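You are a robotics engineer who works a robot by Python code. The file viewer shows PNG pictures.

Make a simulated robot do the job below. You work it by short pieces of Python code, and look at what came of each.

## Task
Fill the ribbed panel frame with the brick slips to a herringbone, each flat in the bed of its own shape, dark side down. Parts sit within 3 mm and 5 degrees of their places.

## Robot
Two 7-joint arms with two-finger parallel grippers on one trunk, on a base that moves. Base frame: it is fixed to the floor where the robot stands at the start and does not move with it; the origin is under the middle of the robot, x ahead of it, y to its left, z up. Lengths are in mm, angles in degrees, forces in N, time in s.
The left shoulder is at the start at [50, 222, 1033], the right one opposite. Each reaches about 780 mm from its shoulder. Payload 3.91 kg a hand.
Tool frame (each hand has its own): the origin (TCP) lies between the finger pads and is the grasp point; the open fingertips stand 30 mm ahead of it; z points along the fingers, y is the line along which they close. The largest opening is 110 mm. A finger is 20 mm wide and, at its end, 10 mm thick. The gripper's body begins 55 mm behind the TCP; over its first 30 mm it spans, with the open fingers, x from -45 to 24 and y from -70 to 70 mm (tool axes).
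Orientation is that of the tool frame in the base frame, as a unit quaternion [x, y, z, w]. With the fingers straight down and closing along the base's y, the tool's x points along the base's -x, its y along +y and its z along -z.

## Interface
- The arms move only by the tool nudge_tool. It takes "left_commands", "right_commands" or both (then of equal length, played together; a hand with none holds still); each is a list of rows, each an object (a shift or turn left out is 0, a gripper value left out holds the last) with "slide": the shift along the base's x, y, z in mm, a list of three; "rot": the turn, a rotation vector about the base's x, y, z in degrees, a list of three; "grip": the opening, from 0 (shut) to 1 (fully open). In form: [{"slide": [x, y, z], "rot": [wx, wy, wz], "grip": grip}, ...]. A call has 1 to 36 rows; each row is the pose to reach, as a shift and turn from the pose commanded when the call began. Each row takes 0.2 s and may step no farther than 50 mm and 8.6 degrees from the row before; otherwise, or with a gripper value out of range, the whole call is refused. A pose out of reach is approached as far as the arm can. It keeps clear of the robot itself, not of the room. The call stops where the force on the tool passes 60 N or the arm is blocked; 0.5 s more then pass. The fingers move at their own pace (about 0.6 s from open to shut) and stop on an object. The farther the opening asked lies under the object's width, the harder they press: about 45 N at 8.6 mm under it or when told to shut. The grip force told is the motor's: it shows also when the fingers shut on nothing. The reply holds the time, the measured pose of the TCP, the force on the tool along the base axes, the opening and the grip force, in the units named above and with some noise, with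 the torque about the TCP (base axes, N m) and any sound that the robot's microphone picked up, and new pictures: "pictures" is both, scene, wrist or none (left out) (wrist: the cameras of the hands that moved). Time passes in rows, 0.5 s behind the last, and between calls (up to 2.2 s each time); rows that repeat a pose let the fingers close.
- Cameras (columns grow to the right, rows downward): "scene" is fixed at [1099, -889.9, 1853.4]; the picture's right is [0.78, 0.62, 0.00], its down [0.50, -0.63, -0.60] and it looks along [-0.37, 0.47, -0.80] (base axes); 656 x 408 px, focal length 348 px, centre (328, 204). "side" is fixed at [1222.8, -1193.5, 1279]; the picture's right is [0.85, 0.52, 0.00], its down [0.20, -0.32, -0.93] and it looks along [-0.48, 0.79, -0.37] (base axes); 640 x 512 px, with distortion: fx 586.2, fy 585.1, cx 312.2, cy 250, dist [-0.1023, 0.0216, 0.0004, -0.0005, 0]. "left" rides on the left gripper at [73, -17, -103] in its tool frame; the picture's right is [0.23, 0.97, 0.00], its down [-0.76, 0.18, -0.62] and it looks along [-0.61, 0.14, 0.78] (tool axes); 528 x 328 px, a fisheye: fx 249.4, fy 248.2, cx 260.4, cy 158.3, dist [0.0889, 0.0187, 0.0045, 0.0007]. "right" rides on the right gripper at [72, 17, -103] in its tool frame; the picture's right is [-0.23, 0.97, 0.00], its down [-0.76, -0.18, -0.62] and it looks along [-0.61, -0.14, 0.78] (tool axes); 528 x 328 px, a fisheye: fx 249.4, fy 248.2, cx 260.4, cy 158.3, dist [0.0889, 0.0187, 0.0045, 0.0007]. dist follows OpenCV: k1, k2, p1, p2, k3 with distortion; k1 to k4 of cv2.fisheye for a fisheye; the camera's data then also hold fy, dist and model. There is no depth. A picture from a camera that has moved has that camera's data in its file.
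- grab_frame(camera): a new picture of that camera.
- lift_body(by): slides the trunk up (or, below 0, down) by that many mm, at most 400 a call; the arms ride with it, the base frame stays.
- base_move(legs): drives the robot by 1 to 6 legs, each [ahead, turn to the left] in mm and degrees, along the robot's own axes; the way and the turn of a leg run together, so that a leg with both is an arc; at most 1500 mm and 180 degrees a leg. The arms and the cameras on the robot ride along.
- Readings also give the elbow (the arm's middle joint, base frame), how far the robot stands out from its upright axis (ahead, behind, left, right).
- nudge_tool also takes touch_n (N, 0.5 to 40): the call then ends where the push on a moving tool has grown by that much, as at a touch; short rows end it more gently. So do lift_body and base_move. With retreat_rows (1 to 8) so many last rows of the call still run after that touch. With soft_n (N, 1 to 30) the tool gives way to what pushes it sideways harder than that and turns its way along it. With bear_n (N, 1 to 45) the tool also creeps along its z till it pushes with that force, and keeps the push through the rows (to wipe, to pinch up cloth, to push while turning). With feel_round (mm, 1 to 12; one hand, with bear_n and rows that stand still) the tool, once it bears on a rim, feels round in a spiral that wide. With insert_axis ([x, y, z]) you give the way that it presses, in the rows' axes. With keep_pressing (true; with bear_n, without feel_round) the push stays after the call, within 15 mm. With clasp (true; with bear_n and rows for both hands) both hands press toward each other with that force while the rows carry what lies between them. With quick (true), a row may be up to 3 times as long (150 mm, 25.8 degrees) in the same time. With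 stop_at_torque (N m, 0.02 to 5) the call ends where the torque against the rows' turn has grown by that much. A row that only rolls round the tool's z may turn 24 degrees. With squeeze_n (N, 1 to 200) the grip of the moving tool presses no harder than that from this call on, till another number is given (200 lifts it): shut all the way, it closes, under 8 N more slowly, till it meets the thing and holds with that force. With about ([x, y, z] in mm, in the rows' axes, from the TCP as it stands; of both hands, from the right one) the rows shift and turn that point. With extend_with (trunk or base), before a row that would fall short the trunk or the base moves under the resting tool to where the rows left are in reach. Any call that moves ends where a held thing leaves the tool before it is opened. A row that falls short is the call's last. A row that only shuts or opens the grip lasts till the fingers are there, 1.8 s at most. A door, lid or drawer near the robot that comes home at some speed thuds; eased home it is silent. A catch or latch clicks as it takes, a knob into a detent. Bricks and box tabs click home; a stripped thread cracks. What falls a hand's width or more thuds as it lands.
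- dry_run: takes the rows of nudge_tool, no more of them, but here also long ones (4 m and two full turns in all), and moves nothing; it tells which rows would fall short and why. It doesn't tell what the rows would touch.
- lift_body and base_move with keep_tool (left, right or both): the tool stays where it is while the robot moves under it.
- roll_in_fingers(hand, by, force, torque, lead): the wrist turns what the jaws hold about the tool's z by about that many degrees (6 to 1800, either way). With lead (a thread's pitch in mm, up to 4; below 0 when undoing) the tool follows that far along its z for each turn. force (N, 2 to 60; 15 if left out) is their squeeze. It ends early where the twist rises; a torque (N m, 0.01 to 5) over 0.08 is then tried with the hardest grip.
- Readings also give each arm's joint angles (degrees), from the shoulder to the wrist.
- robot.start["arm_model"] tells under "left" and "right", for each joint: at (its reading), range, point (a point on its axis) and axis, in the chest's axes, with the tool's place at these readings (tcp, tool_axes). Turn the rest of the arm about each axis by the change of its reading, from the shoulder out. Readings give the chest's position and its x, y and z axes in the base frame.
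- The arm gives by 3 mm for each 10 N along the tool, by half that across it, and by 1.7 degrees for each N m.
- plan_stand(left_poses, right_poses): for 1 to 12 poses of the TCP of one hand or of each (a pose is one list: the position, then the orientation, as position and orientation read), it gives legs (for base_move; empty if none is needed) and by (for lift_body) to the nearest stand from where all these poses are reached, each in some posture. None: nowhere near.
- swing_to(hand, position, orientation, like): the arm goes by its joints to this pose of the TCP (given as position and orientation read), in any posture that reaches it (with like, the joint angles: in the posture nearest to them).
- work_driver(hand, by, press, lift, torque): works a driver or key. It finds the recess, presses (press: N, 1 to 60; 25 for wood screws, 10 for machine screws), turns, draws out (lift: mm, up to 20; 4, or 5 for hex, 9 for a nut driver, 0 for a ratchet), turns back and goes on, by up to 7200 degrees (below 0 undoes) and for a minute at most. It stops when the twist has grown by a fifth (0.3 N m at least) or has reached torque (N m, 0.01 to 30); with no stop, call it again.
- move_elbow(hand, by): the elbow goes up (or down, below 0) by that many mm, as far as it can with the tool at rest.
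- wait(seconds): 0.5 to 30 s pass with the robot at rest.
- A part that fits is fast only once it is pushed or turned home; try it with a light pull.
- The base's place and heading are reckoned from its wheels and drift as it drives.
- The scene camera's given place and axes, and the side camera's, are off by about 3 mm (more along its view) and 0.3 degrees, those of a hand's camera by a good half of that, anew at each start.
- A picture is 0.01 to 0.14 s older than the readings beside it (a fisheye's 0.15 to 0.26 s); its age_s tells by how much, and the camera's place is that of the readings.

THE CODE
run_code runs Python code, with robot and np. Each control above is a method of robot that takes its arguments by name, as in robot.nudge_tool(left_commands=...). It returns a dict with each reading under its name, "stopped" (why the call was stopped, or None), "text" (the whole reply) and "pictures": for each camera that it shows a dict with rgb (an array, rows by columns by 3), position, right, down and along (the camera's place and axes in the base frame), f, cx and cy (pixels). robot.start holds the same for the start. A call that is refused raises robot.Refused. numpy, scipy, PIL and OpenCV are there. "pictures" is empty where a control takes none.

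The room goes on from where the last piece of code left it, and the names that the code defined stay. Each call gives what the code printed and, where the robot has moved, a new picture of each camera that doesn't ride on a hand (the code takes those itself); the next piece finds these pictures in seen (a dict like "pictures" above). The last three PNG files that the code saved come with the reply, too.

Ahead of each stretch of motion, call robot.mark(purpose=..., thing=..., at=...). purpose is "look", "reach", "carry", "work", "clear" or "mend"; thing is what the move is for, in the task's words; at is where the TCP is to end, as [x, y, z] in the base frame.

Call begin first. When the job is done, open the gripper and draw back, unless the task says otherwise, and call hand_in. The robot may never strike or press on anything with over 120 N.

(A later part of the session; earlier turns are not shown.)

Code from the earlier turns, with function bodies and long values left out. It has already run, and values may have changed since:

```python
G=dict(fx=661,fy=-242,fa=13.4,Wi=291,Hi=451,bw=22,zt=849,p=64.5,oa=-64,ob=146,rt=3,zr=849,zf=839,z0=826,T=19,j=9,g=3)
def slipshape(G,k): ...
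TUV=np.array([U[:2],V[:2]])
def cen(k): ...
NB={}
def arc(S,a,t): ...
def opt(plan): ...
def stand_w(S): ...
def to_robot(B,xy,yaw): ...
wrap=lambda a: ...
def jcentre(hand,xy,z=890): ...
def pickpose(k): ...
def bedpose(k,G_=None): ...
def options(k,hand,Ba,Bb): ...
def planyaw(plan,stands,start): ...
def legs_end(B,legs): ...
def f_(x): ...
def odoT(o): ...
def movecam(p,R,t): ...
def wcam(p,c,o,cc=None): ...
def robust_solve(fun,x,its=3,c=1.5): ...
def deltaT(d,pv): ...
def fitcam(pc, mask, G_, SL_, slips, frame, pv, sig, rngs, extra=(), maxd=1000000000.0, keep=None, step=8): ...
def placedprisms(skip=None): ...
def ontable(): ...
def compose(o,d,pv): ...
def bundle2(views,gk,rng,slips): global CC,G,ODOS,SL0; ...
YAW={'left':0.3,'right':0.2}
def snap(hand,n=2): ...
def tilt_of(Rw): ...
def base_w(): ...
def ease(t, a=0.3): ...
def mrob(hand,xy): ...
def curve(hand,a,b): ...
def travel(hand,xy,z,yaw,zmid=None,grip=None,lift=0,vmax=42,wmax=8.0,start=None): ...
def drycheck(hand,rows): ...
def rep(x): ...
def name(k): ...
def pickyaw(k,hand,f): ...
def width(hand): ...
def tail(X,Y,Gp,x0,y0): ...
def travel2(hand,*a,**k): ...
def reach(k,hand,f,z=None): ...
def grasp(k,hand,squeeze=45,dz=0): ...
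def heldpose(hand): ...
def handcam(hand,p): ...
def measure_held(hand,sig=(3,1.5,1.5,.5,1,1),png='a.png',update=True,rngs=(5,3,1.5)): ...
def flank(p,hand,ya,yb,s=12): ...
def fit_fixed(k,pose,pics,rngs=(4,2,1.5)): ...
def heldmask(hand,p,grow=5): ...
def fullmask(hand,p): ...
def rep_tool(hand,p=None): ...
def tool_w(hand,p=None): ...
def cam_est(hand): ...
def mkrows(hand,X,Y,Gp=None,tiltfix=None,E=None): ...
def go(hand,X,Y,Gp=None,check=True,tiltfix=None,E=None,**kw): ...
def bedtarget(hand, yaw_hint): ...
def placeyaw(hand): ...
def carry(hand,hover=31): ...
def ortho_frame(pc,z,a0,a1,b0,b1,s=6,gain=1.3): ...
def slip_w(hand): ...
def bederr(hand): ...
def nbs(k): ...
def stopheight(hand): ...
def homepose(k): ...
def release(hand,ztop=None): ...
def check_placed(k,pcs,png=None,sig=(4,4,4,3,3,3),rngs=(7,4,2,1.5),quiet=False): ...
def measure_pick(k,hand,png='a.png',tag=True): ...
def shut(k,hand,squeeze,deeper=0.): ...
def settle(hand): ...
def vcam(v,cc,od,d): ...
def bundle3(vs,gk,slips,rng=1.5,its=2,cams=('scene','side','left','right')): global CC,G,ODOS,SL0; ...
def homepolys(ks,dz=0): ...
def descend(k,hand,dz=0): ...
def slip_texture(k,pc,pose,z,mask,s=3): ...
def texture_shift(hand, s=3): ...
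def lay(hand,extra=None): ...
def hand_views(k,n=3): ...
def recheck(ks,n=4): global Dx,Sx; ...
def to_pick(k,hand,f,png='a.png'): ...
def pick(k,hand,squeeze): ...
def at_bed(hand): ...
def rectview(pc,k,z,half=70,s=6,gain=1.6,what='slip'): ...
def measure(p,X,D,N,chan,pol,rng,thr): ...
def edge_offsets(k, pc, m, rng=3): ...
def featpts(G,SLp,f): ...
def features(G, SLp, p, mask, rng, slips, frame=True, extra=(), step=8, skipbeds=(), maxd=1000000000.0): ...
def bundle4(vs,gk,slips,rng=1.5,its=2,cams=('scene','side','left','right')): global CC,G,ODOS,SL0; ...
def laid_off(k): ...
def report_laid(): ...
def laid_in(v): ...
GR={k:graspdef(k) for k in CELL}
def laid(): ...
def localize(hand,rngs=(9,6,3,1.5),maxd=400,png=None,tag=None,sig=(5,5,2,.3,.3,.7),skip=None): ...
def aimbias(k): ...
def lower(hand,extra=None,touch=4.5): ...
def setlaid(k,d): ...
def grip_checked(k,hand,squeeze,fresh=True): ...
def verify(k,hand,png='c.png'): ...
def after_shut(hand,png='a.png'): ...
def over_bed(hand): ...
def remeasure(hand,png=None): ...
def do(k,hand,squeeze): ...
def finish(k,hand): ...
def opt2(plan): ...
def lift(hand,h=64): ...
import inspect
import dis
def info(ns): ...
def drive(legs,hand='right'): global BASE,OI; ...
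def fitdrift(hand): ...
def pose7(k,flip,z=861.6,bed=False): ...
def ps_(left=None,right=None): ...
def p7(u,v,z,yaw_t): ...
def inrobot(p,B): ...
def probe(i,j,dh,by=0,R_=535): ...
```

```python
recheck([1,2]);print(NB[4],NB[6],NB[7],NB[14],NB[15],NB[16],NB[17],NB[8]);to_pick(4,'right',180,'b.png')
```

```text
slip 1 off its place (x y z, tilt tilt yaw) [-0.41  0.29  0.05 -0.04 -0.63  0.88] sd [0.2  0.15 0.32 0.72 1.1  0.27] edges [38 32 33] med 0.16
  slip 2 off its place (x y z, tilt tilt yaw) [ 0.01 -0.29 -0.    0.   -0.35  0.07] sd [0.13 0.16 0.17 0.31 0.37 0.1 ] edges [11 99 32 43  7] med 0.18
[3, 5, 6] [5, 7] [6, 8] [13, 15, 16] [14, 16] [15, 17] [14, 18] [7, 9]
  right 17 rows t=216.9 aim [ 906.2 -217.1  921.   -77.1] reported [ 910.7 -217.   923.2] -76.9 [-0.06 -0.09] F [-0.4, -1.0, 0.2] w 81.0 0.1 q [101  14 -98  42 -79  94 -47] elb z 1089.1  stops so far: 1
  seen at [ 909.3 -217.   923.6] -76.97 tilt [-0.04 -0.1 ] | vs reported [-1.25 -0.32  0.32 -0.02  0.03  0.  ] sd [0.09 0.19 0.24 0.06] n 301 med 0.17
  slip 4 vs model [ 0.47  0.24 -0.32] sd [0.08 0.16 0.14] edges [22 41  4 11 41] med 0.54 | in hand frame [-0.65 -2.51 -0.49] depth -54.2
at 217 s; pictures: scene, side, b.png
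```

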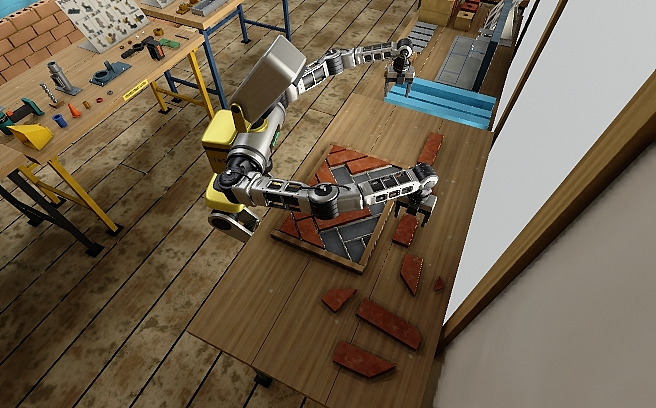

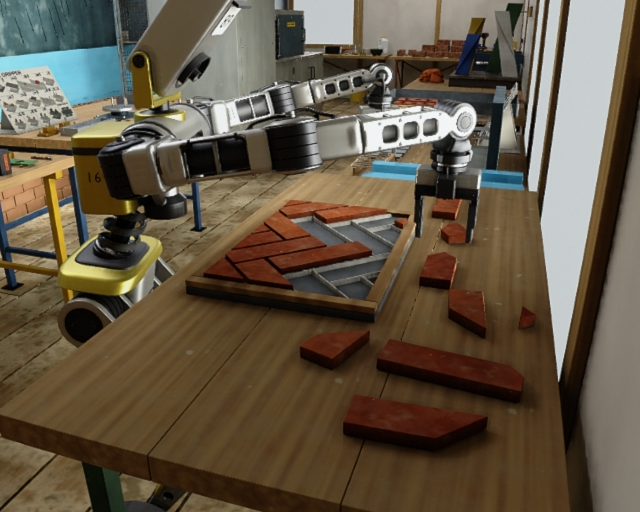

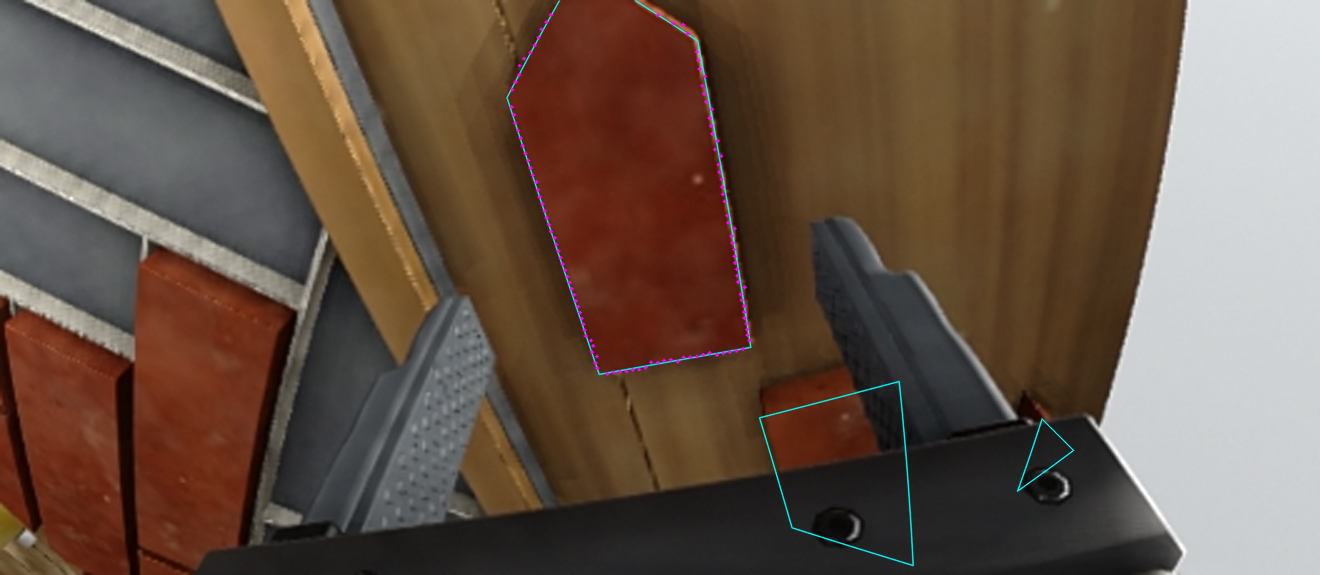

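```python
print(G['Wi']/2+G['bw']+(TUV@[G['fx'],G['fy']])[0]);do(4,'right',16)
```

```text
755.9721359157477
  right 6 rows t=219.1 aim [ 906.7 -216.9  861.6  -77.5] reported [ 905.2 -216.2  863. ] -77.4 [-0.34  0.22] F [0.1, 0.2, 0.8] w 81.0 0.0 q [ 95  16 -99  48 -80  88 -44] elb z 1061.8  stops so far: 1
  seen at [ 905.8 -217.5  861.1] -77.2 tilt [-0.13  0.08] | vs reported [ 0.61 -1.35 -1.89 -0.14 -0.22  0.24] sd [0.07 0.15 0.21 0.06] n 224 med 0.26
  slip 4 vs model [ 0.33  0.48 -0.33] sd [0.06 0.17 0.11] edges [ 0 37  8 13 40] med 0.53 | in hand frame [-0.78  1.49 -0.58] depth 8.29
  shut t=221.0 w 56.7 of 56.8 13.1 F [0.3, 0.1, -0.3] [-0.02, 0.0, 0.01] predicted in hand [ -0.74   0.   -21.71   0.    -0.1    0.  ] 
  seen at [ 905.7 -217.9  860.4] -77.49 tilt [-0.32  0.23] | vs reported [-1.22 -0.99 -0.25  0.04  0.14 -0.14] sd [0.35 0.38 0.49 0.11] n 165 med 0.2
  by the table [ -1.03   0.1  -20.99   0.    -0.29   0.  ] depth 9.0
  in hand [ -0.27  -0.1  -21.1    0.01  -0.01  -0.09] sd [0.18 0.08 0.14 0.1  0.1  0.07] edges [ 0 24  0 13 24] med 0.59
  texture: in-hand x 0.06 y -0.1 corr 0.93
  right 14 rows t=224.5 aim [ 710.2  -48.5  908.  -121.7] reported [711.1 -46.4 909.4] -121.4 [0.   0.35] F [-0.2, -0.4, -2.4] w 56.7 12.8 q [102 -11 -99  48 -73  90  27] elb z 1095.3  stops so far: 1
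  in hand [ -0.18   0.24 -21.09   0.     0.02  -0.11] sd [0.15 0.07 0.14 0.12 0.27 0.07] edges [ 0 28  0 13  9] med 0.18
  texture: in-hand x 0.06 y 0.24 corr 0.93
  seen at [708.1 -47.2 908.9] -121.51 tilt [-0.09  0.35] | vs reported [-2.63 -0.88 -0.28  0.02  0.02 -0.11] sd [0.09 0.08 0.24 0.03] n 184 med 0.18
  F [-0.4, 0.3, -1.7] w 56.7 off bed [-1.9   1.18 31.89] 0.17 slip tilt [ 0.07 -0.37]
  stop height 8.9 neighbours [3, 5]
  right 7 rows t=226.5 aim [ 709.7  -48.9  886.1 -121.7] reported [714.5 -48.9 887.5] -121.4 [-0.09  0.29] F [-0.5, 0.2, -1.5] w 56.7 13.0 q [ 100  -10 -100   49  -74   87   27] elb z 1082.3  stops so far: 1
  in hand [ -0.24   0.2  -20.99  -0.02   0.07  -0.08] sd [0.14 0.06 0.13 0.12 0.24 0.06] edges [ 0 28  0 13 22] med 0.16
  seen at [710.3 -48.7 887.6] -121.49 tilt [-0.06  0.21] | vs reported [-4.1   0.19  0.11 -0.07 -0.03 -0.06] sd [0.08 0.09 0.19 0.03] n 190 med 0.18
  off bed [ 0.35 -0.24 10.74] 0.21 slip tilt [ 0.04 -0.28] stop height 9.0
  right 6 rows t=228.3 aim [ 710.3  -48.7  921.  -121.5] reported [713.6 -49.  920.7] -121.4 [-0.13  0.28] F [-0.3, 0.2, 0.6] w 68.7 0.0 q [103 -10 -99  48 -73  91  26] elb z 1098.1  stops so far: 1
  seen at [709.8 -49.9 918.4] -121.46 tilt [-0.14  0.38] | vs reported [-3.78 -0.77 -2.25  0.1   0.01 -0.02] sd [0.09 0.09 0.22 0.03] n 222 med 0.16
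  slip 4 off its place (x y z, tilt tilt yaw) [ 0.41 -0.35  0.   -0.    0.    0.25] sd [0.09 0.13 0.01 0.01 0.01 0.12] edges [22 42  5  3 41] med 0.27
at 228 s; pictures: scene, side, b.png, a.png, c.png
```

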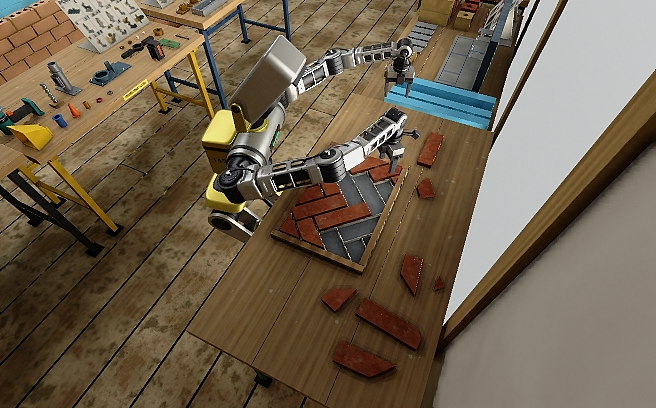

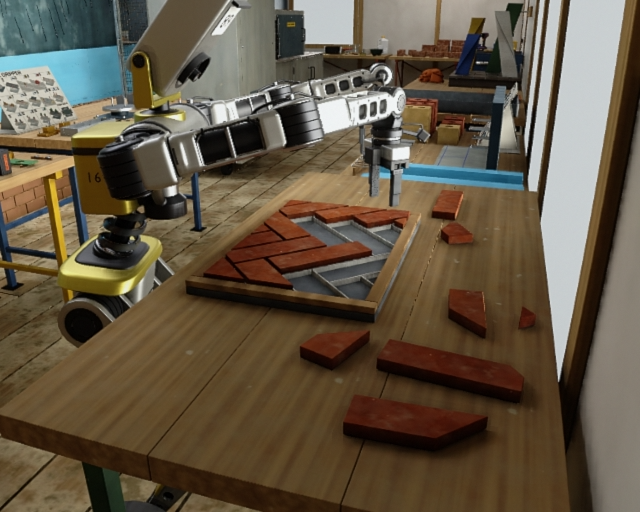

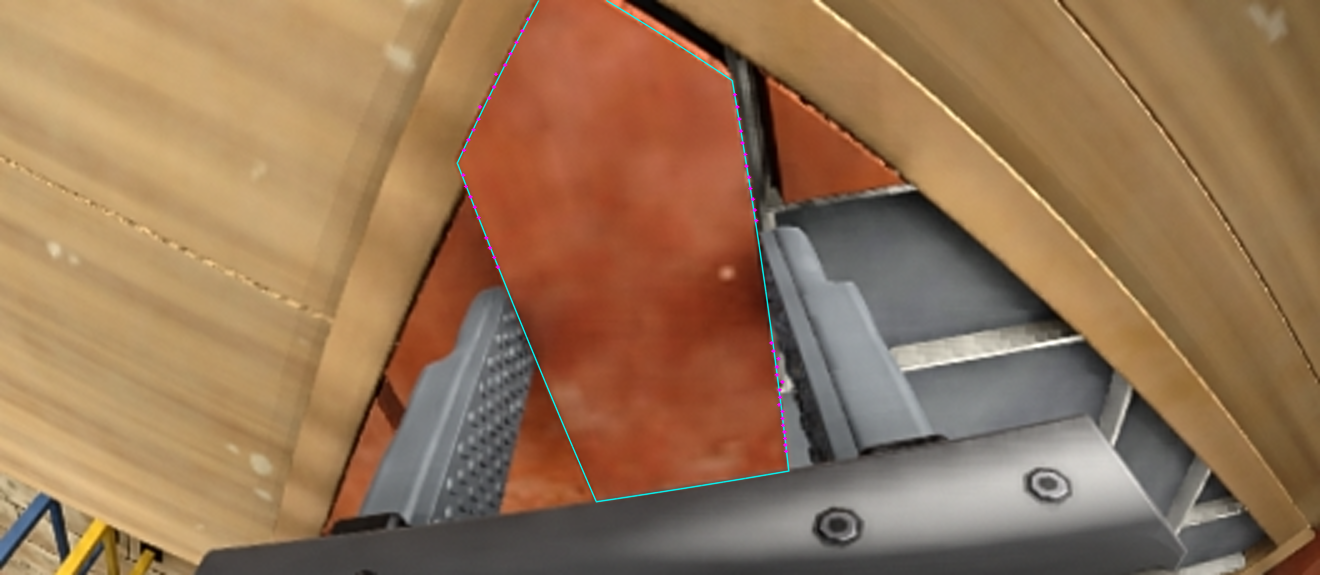

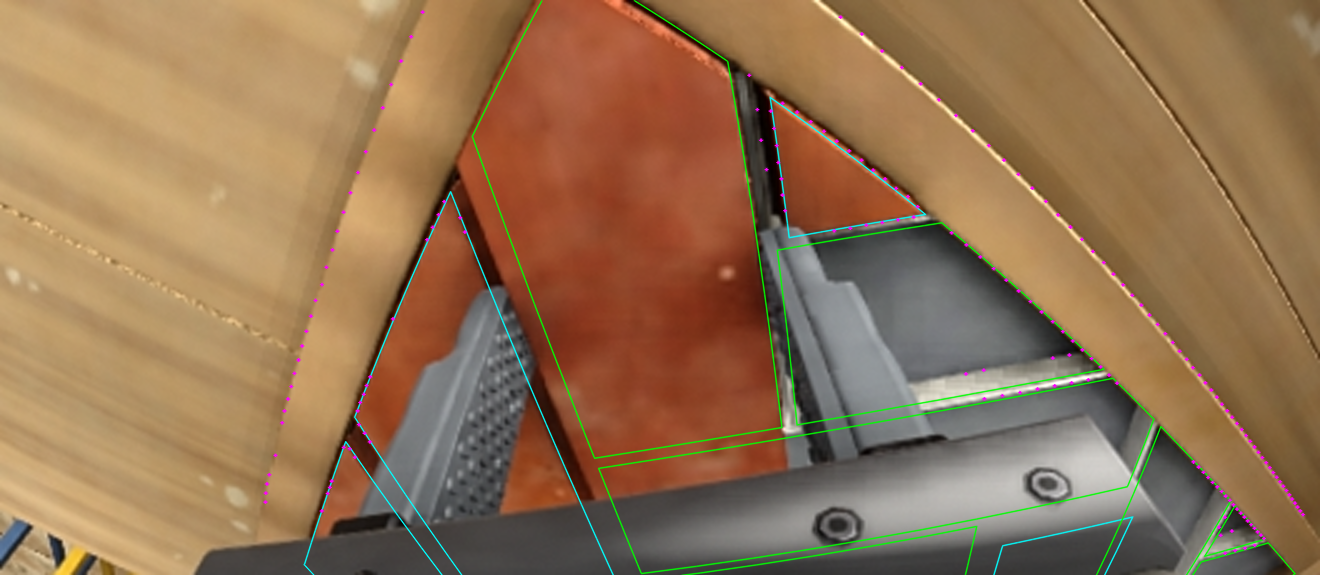

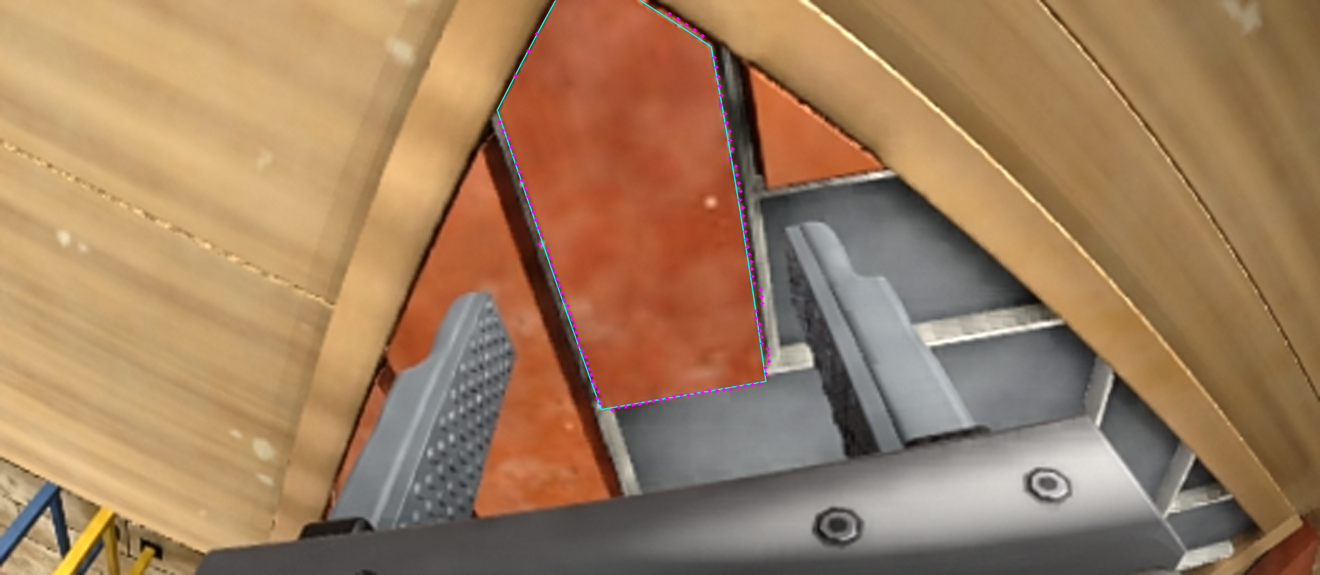

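```python
recheck([4]);to_pick(6,'right',180,'b.png')
```

```text
slip 4 off its place (x y z, tilt tilt yaw) [ 0.5  -0.24  0.22 -0.1  -0.18  0.26] sd [0.12 0.13 0.18 0.27 0.38 0.11] edges [38 74 13 18 50] med 0.19
  right 19 rows t=232.8 aim [ 865.7 -566.8  921.   -95.5] reported [ 869.5 -565.7  922.8] -95.8 [0.   0.21] F [0.4, 0.1, -0.1] w 81.8 0.0 q [ 112   79 -101   96  -85  100  -39] elb z 1063.1  stops so far: 1
  seen at [ 866.8 -568.1  922.2] -95.98 tilt [-0.06  0.24] | vs reported [-2.68 -2.31 -0.69  0.04  0.07 -0.14] sd [0.08 0.07 0.15 0.03] n 225 med 0.12
  slip 6 vs model [-0.01  0.09 -0.5 ] sd [0.08 0.11 0.16] edges [34 26 15 22] med 0.13 | in hand frame [-1.27 -1.23 -0.01] depth -52.75
at 233 s; pictures: scene, side, b.png
```

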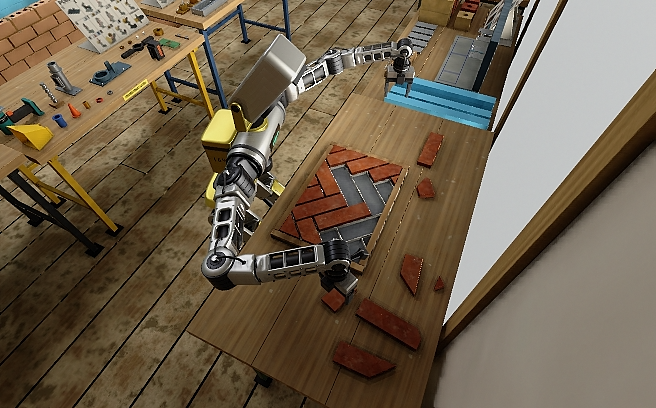

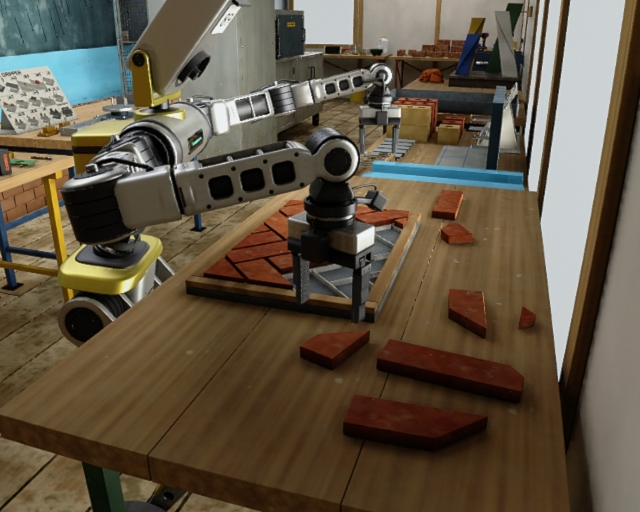

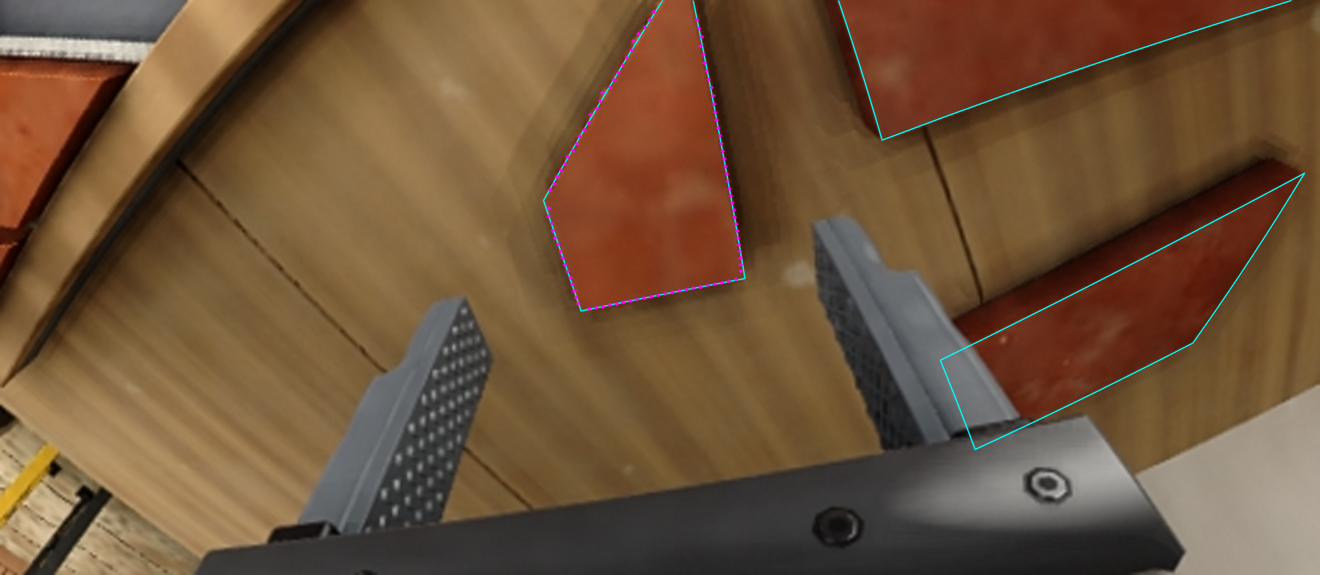

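```python
do(6,'right',13)
```

```text
right 6 rows t=235.6 aim [ 865.7 -566.7  861.6  -96. ] reported [ 868.  -565.3  863.6] -95.9 [0.   0.16] F [0.9, -0.2, -0.4] w 81.8 0.0 q [ 104   80 -104   98  -87   90  -39] elb z 1052.2  stops so far: 1
  seen at [ 866.4 -566.5  861.9] -95.93 tilt [-0.12  0.14] | vs reported [-1.66 -1.26 -1.71 -0.01  0.12  0.01] sd [0.07 0.08 0.14 0.06] n 152 med 0.13
  slip 6 vs model [-0.01 -0.11  0.36] sd [0.07 0.13 0.12] edges [37  3 15 22] med 0.26 | in hand frame [ 0.35 -0.61  0.3 ] depth 7.52
  shut t=237.8 w 56.6 of 56.8 8.9 F [-0.3, 0.6, 0.6] [0.04, 0.0, 0.01] predicted in hand [  0.4    0.   -22.48   0.    -0.13   0.  ] 
  seen at [ 866.4 -566.5  862. ] -95.9 tilt [-0.03  0.18] | vs reported [-1.78 -1.24 -1.65  0.02  0.06  0.04] sd [0.13 0.12 0.34 0.11] n 105 med 0.11
  by the table [  0.44   0.1  -22.63   0.    -0.17   0.  ] depth 7.4
  in hand [  0.65  -0.42 -22.62   0.02  -0.01   0.02] sd [0.15 0.07 0.14 0.1  0.1  0.07] edges [30  4  3 22] med 0.36
  texture: in-hand x 0.53 y -0.09 corr 0.82
  right 23 rows t=242.7 aim [ 751.5 -111.3  909.5 -211.8] reported [ 751.3 -108.7  910.9] -211.6 [ 0.08 -0.04] F [-0.3, 0.1, -2.0] w 56.6 9.2 q [ 106    3 -105   63  -70   86  117] elb z 1116.0  stops so far: 1
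  in hand [ -1.18  -0.62 -22.62  -0.    -0.02   0.04] sd [0.12 0.08 0.15 0.12 0.3  0.07] edges [25 26] med 0.1
  texture: in-hand x 0.43 y -0.29 corr 0.87
  seen at [ 748.9 -108.6  909.2] -211.7 tilt [ 0.1  -0.14] | vs reported [-2.52  0.02 -1.59 -0.12 -0.01 -0.13] sd [0.07 0.09 0.08 0.03] n 336 med 0.19
  F [-1.0, 0.3, -1.4] w 56.6 off bed [-1.56  2.23 30.67] 0.13 slip tilt [-0.08  0.13]
  stop height 7.4 neighbours [5]
  right 7 rows t=245.1 aim [ 750.  -110.9  886.1 -211.8] reported [ 754.5 -112.2  886.1] -211.7 [ 0.22 -0.02] F [0.3, -0.3, -1.8] w 56.6 9.1 q [ 104    4 -106   64  -71   83  117] elb z 1106.6  stops so far: 1
  in hand [ -1.35  -0.43 -22.61   0.    -0.03   0.04] sd [0.11 0.07 0.15 0.12 0.29 0.07] edges [34 26  2  4] med 0.14
  seen at [ 751.  -110.7  886.3] -211.68 tilt [ 0.15 -0.19] | vs reported [-3.57  1.4   0.21 -0.16  0.07 -0.02] sd [0.07 0.09 0.07 0.03] n 297 med 0.2
  off bed [ 1.3  -0.54  7.78] 0.14 slip tilt [-0.12  0.17] stop height 7.4
  right 6 rows t=246.8 aim [ 751.  -110.7  921.  -211.7] reported [ 754.9 -112.1  921.6] -211.7 [ 0.08 -0.08] F [-1.0, 0.5, 0.0] w 68.7 0.0 q [ 107    3 -104   62  -69   87  116] elb z 1120.1  stops so far: 1
  seen at [ 750.7 -110.6  919.4] -211.7 tilt [ 0.09 -0.15] | vs reported [-4.26  1.35 -2.16 -0.07 -0.01 -0.04] sd [0.06 0.08 0.08 0.03] n 416 med 0.22
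  slip 6 off its place (x y z, tilt tilt yaw) [-0.    0.16  0.    0.    0.    0.51] sd [0.09 0.09 0.01 0.01 0.01 0.14] edges [33 27 15 18] med 0.26
at 247 s; pictures: scene, side, b.png, a.png, c.png
```

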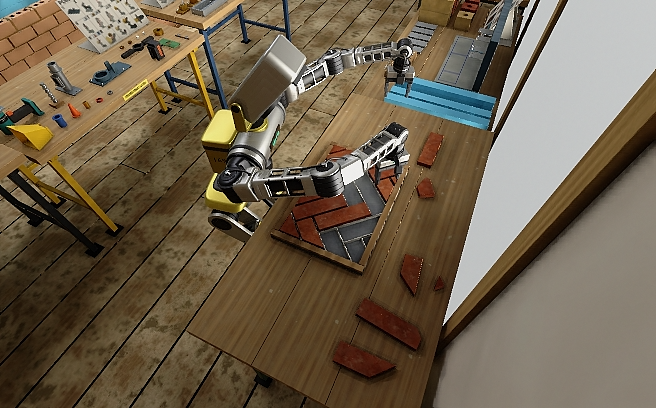

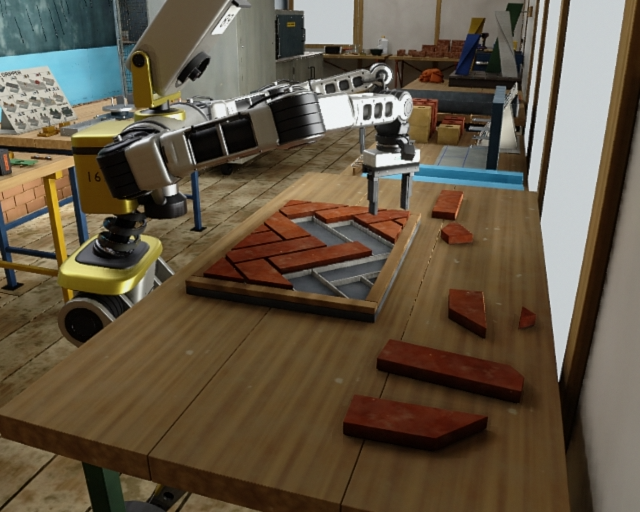

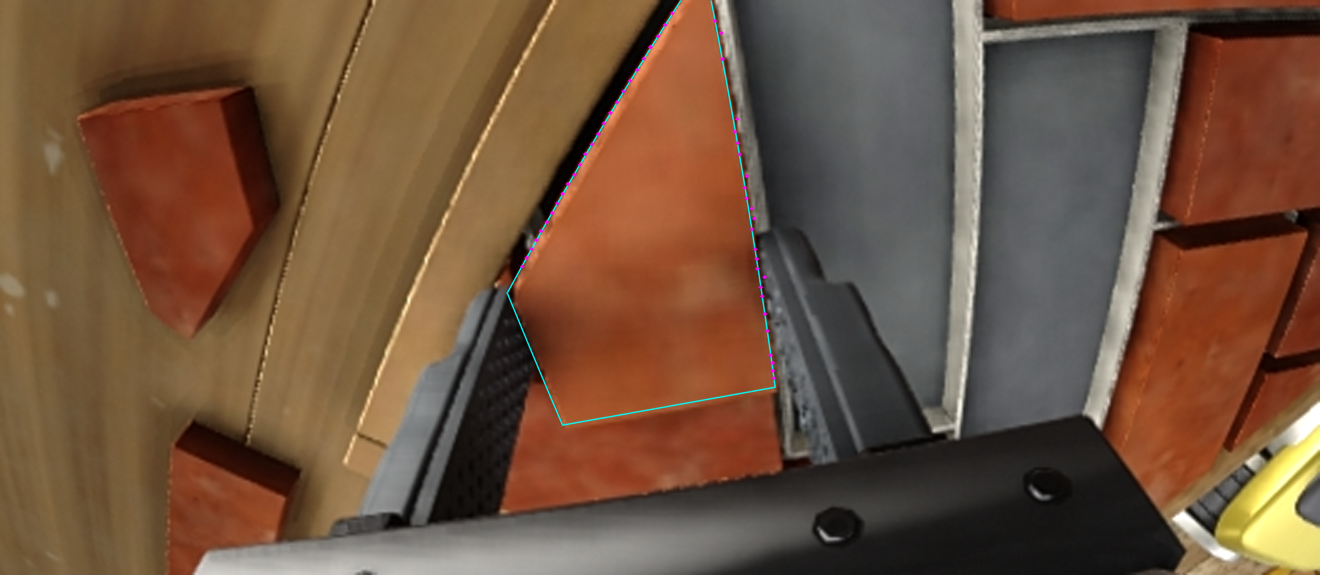

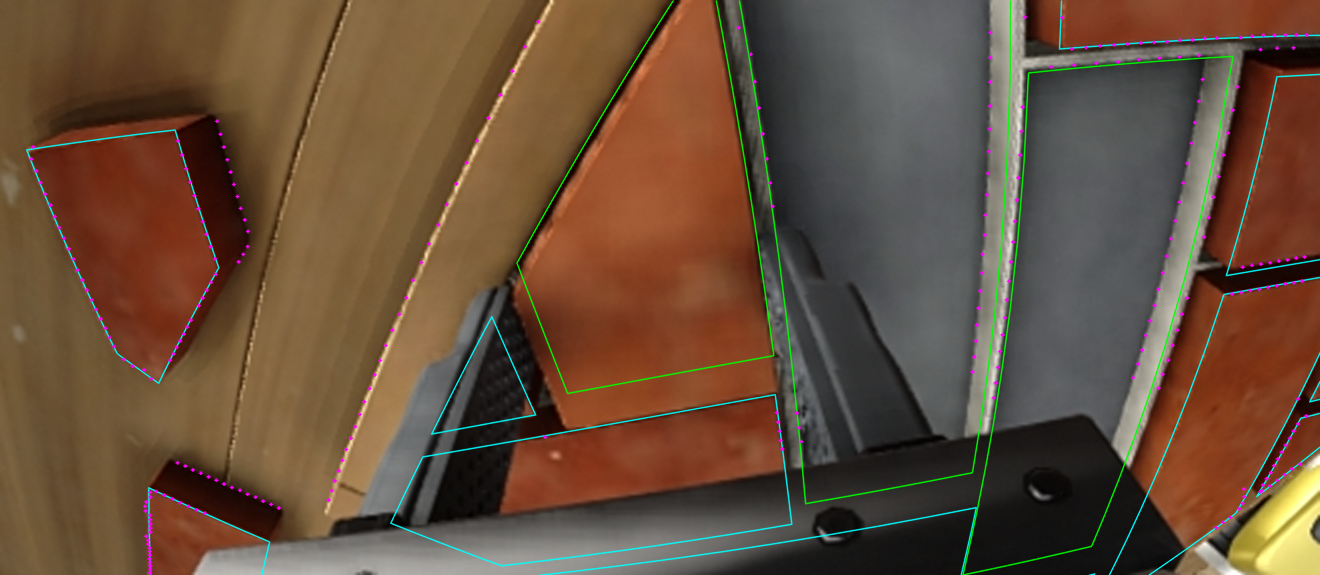

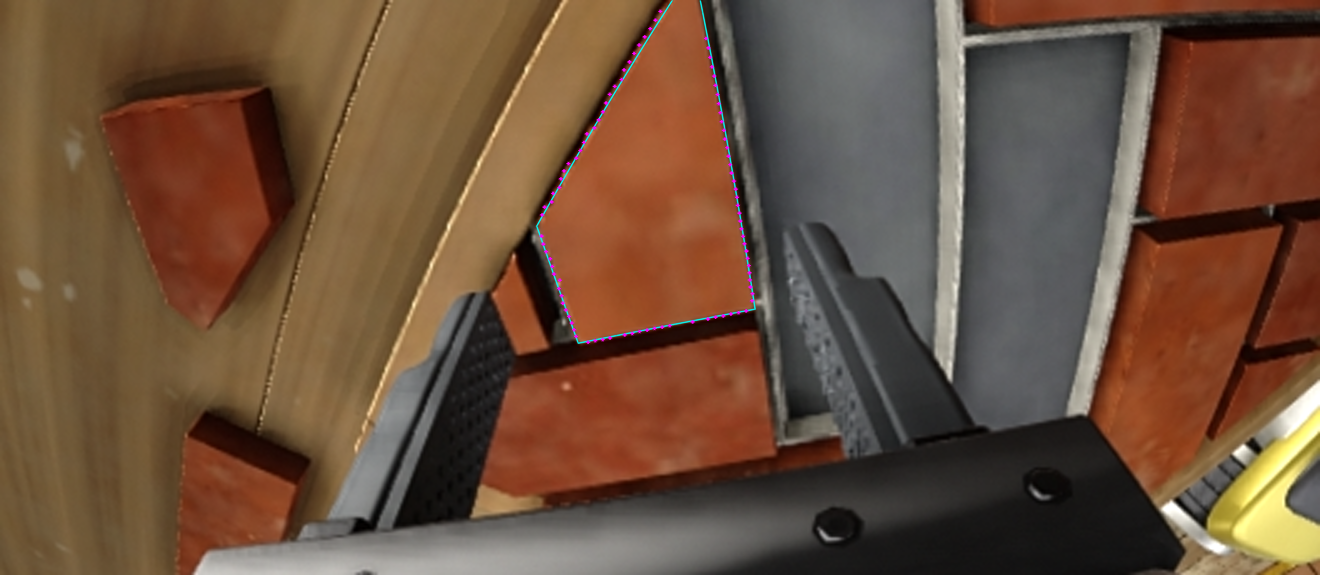

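```python
import sys;print(sys.version)
recheck([6])
def dec(f):
    co=f.__code__ if hasattr(f,'__code__') else f;st=[];out=[];kw=()
    pop=lambda:st.pop() if st else '?'
    def popn(n): return [pop() for _ in range(n)][::-1]
    for i in dis.get_instructions(co):
        o,a=i.opname,i.argval
        if i.is_jump_target: out.append('L%d:'%i.offset)
        if o in('RESUME','NOP','PUSH_NULL','MAKE_CELL','COPY_FREE_VARS','PRECALL','EXTENDED_ARG','TO_BOOL','GET_ITER','CACHE','END_FOR','NOT_TAKEN','POP_ITER'): pass
        elif o in('LOAD_CONST','LOAD_SMALL_INT'): st.append('<'+dec(a)+'>' if hasattr(a,'co_code') else repr(a))
        elif o in('LOAD_FAST_LOAD_FAST','LOAD_FAST_BORROW_LOAD_FAST_BORROW'): st+=list(a)
        elif o in('LOAD_ATTR','LOAD_METHOD'): st.append(pop()+'.'+a)
        elif o.startswith('LOAD_'): st.append(str(a))
        elif o=='STORE_FAST_STORE_FAST': out.append('%s=%s'%(a[0],pop()));out.append('%s=%s'%(a[1],pop()))
        elif o=='STORE_FAST_LOAD_FAST': out.append('%s=%s'%(a[0],pop()));st.append(a[1])
        elif o in('STORE_FAST','STORE_GLOBAL','STORE_DEREF','STORE_NAME'): out.append('%s=%s'%(a,pop()))
        elif o=='STORE_SUBSCR': v,c,k=popn(3);out.append('%s[%s]=%s'%(c,k,v))
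        elif o=='STORE_SLICE': v,c,s,e=popn(4);out.append('%s[%s:%s]=%s'%(c,s,e,v))
        elif o in('BINARY_OP','COMPARE_OP'): x,y=popn(2);st.append('(%s%s%s)'%(x,i.argrepr.replace('bool(','').rstrip(')'),y))
        elif o=='IS_OP': x,y=popn(2);st.append('(%s is%s %s)'%(x,' not'*a,y))
        elif o=='CONTAINS_OP': x,y=popn(2);st.append('(%s%s in %s)'%(x,' not'*a,y))
        elif o=='BINARY_SUBSCR': x,y=popn(2);st.append('%s[%s]'%(x,y))
        elif o=='BINARY_SLICE': x,y,z=popn(3);st.append(('%s[%s:%s]'%(x,y,z)).replace('None',''))
        elif o=='BUILD_SLICE': st.append(':'.join(popn(a)).replace('None',''))
        elif o in('BUILD_TUPLE','BUILD_LIST','BUILD_SET','BUILD_STRING'): st.append(('(%s)' if o=='BUILD_TUPLE' else '[%s]')%','.join(popn(a)))
        elif o=='BUILD_MAP': st.append('{%s}'%','.join(popn(2*a)))
        elif o=='BUILD_CONST_KEY_MAP': k=pop();st.append('{%s:%s}'%(k,','.join(popn(a))))
        elif o in('LIST_EXTEND','DICT_MERGE','DICT_UPDATE'): y=pop();x=pop();st.append(x+'+*'+y)
        elif o=='KW_NAMES': kw=a
        elif o in('CALL','CALL_KW'):
            if o=='CALL_KW': kw=eval(pop())
            A=popn(a);n=len(A)-len(kw);A=A[:n]+['%s=%s'%z for z in zip(kw,A[n:])];kw=();st.append('%s(%s)'%(pop(),','.join(A)))
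        elif o=='CALL_FUNCTION_EX': k=pop() if (a or 0)&1 else '';A=pop();st.append('%s(*%s,**%s)'%(pop(),A,k))
        elif o=='UNARY_NEGATIVE': st.append('-'+pop())
        elif o=='UNARY_NOT': st.append('not '+pop())
        elif o=='UNARY_INVERT': st.append('~'+pop())
        elif o=='UNPACK_SEQUENCE': x=pop();out.append('_='+x);st+=['_%d'%j for j in range(a)][::-1]
        elif o=='POP_TOP': out.append(pop())
        elif o=='RETURN_VALUE': out.append('return '+pop())
        elif o=='RETURN_CONST': out.append('return %r'%(a,))
        elif o=='COPY': st.append(st[-a] if len(st)>=a else '?')
        elif o=='SWAP':
            if len(st)>=a: st[-1],st[-a]=st[-a],st[-1]
        elif o.startswith('POP_JUMP'): out.append('%s %s->L%d'%(o[9:].lower(),pop(),a))
        elif o.startswith('JUMP'): out.append('goto L%d'%a+('{'+pop()+'}' if o=='JUMP_FORWARD' and st else ''))
        elif o=='FOR_ITER': out.append('for in '+pop());st.append('it')
        elif o in('LIST_APPEND','YIELD_VALUE'): out.append('emit '+pop())
        elif o=='MAP_ADD': out.append('emit %s'%popn(2))
        else: out.append(o)
    return '; '.join(out)
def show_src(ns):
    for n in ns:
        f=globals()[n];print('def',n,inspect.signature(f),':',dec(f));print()
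show_src(['toolpose','tool_w','tilt_of','mkrows','go','travel','tail','travel2','heldpose','handcam','measure_held','slip_w','bederr','heldmask','gripmask'])
```

```text
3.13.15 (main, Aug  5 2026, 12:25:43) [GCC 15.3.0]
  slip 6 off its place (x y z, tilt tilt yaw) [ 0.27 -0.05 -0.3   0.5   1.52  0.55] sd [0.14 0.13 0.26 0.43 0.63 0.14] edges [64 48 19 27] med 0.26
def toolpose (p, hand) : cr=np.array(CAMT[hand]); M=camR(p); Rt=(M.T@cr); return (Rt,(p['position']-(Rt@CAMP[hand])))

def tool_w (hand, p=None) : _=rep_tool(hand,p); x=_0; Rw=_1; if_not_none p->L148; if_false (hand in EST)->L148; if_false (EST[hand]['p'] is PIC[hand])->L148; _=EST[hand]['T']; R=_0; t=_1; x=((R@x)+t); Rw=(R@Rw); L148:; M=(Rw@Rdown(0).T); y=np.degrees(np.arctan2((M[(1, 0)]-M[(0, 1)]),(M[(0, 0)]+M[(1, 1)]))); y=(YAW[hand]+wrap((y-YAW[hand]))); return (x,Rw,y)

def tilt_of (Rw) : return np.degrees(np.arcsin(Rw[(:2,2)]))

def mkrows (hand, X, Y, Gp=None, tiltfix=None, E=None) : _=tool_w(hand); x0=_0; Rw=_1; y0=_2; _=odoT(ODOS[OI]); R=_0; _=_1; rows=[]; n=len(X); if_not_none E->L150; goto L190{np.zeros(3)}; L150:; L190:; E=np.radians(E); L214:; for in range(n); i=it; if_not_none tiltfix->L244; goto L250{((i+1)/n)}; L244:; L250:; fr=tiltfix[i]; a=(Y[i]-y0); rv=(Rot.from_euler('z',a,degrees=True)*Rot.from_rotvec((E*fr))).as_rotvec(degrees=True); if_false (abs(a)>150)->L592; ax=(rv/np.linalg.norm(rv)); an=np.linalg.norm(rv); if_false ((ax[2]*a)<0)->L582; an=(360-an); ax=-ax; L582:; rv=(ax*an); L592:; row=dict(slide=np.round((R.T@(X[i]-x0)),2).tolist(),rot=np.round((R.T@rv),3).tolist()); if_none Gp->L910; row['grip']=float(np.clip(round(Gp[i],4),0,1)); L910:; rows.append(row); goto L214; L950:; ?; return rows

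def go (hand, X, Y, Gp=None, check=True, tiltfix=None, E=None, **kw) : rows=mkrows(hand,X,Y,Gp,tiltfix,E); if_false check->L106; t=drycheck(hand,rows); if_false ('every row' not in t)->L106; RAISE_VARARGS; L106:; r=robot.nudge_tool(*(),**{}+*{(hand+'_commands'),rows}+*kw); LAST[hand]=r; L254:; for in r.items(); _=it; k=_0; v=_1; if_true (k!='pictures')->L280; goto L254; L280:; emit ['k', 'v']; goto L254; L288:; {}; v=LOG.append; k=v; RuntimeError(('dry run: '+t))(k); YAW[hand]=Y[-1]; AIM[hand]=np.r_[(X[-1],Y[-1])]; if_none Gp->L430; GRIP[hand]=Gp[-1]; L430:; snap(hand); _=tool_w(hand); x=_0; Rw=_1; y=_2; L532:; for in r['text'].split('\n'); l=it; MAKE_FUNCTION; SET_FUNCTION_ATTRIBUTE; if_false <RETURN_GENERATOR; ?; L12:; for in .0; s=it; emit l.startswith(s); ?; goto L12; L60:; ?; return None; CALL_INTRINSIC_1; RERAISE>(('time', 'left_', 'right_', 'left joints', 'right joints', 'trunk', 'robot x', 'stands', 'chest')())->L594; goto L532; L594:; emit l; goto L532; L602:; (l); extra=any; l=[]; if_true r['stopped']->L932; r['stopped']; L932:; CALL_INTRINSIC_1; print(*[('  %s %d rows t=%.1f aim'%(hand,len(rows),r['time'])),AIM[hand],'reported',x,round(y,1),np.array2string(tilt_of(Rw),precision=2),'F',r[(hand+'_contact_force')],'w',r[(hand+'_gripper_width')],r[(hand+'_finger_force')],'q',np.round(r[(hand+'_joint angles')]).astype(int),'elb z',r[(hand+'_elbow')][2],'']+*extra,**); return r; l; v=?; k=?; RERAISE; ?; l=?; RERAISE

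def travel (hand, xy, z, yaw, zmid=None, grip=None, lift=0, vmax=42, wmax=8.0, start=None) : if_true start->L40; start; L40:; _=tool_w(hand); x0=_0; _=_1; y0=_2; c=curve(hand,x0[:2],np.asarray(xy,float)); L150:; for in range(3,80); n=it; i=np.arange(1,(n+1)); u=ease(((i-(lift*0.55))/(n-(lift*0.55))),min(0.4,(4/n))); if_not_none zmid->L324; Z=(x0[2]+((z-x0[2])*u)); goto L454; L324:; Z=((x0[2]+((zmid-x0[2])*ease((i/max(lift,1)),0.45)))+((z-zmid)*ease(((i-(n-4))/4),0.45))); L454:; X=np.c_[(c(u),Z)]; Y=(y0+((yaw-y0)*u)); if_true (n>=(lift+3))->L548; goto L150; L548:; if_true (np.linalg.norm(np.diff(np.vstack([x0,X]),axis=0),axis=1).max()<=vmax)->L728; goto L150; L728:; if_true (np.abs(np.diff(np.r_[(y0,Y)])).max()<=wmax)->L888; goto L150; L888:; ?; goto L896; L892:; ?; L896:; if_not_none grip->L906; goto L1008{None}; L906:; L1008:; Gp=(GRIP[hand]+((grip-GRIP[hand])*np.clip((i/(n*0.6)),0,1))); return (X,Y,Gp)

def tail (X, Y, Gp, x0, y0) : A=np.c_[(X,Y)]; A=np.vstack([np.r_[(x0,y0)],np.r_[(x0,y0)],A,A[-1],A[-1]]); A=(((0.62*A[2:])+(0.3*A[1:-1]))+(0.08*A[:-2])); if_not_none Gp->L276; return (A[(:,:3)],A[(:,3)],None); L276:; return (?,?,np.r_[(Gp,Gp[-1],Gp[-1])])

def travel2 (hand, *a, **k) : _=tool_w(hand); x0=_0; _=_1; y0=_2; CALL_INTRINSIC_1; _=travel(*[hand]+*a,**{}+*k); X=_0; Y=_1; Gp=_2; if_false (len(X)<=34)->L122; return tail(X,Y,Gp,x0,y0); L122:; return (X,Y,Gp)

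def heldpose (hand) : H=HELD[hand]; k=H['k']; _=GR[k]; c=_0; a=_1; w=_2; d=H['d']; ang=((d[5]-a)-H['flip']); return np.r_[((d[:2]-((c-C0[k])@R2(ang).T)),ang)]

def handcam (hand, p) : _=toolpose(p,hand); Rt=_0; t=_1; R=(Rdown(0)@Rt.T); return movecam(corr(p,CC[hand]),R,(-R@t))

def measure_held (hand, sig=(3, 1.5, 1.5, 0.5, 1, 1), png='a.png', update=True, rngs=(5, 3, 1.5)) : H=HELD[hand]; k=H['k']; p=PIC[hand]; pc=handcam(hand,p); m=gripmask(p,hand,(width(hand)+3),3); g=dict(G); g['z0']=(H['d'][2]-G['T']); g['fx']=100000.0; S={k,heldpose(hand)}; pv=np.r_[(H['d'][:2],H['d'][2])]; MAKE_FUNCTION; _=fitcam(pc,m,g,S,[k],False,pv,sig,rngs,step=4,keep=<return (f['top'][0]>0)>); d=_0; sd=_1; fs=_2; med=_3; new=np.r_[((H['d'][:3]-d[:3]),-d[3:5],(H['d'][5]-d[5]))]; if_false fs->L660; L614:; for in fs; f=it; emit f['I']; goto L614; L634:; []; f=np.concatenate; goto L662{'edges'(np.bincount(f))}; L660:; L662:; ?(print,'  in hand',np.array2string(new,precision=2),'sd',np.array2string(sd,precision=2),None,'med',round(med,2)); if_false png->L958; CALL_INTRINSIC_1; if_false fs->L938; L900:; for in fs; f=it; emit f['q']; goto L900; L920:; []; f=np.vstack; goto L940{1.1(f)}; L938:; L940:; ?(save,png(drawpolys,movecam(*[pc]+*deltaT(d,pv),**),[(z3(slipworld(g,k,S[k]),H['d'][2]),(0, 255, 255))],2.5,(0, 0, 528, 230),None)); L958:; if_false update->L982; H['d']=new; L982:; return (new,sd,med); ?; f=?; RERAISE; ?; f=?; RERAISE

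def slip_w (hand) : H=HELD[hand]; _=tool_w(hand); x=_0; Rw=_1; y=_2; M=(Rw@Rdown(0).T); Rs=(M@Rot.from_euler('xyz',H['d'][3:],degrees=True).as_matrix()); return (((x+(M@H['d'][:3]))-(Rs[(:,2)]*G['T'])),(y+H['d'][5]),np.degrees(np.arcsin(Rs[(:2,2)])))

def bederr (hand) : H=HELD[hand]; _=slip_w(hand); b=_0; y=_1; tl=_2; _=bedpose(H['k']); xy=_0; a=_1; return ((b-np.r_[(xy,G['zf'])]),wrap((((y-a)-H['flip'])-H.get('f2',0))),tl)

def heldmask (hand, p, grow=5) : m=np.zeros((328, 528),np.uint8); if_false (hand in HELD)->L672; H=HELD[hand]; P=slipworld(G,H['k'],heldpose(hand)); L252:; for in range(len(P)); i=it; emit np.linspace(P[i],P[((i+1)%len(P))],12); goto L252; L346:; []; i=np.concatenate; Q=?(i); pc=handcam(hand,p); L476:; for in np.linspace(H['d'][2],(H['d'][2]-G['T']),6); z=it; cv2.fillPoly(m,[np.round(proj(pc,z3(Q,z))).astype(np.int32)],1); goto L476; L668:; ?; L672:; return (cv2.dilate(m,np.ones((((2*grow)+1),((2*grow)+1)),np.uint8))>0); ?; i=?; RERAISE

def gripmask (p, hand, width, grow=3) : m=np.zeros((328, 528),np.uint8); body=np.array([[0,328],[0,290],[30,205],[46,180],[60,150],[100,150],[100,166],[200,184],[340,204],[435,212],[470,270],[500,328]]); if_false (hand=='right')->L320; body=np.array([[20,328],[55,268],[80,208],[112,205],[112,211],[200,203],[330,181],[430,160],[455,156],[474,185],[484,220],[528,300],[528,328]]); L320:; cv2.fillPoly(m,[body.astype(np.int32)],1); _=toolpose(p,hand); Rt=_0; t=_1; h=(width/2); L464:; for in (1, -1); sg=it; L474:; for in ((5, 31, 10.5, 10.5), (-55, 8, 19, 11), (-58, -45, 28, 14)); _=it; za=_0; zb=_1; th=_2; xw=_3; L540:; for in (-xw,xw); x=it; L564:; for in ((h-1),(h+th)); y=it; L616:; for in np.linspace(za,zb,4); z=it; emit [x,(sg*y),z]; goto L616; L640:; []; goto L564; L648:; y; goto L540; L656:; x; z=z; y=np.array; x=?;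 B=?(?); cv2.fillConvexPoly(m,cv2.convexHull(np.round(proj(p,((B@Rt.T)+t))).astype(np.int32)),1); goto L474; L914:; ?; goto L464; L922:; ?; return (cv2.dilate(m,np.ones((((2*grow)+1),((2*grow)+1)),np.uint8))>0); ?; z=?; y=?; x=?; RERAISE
at 247 s; pictures: none, as the robot has not moved
```

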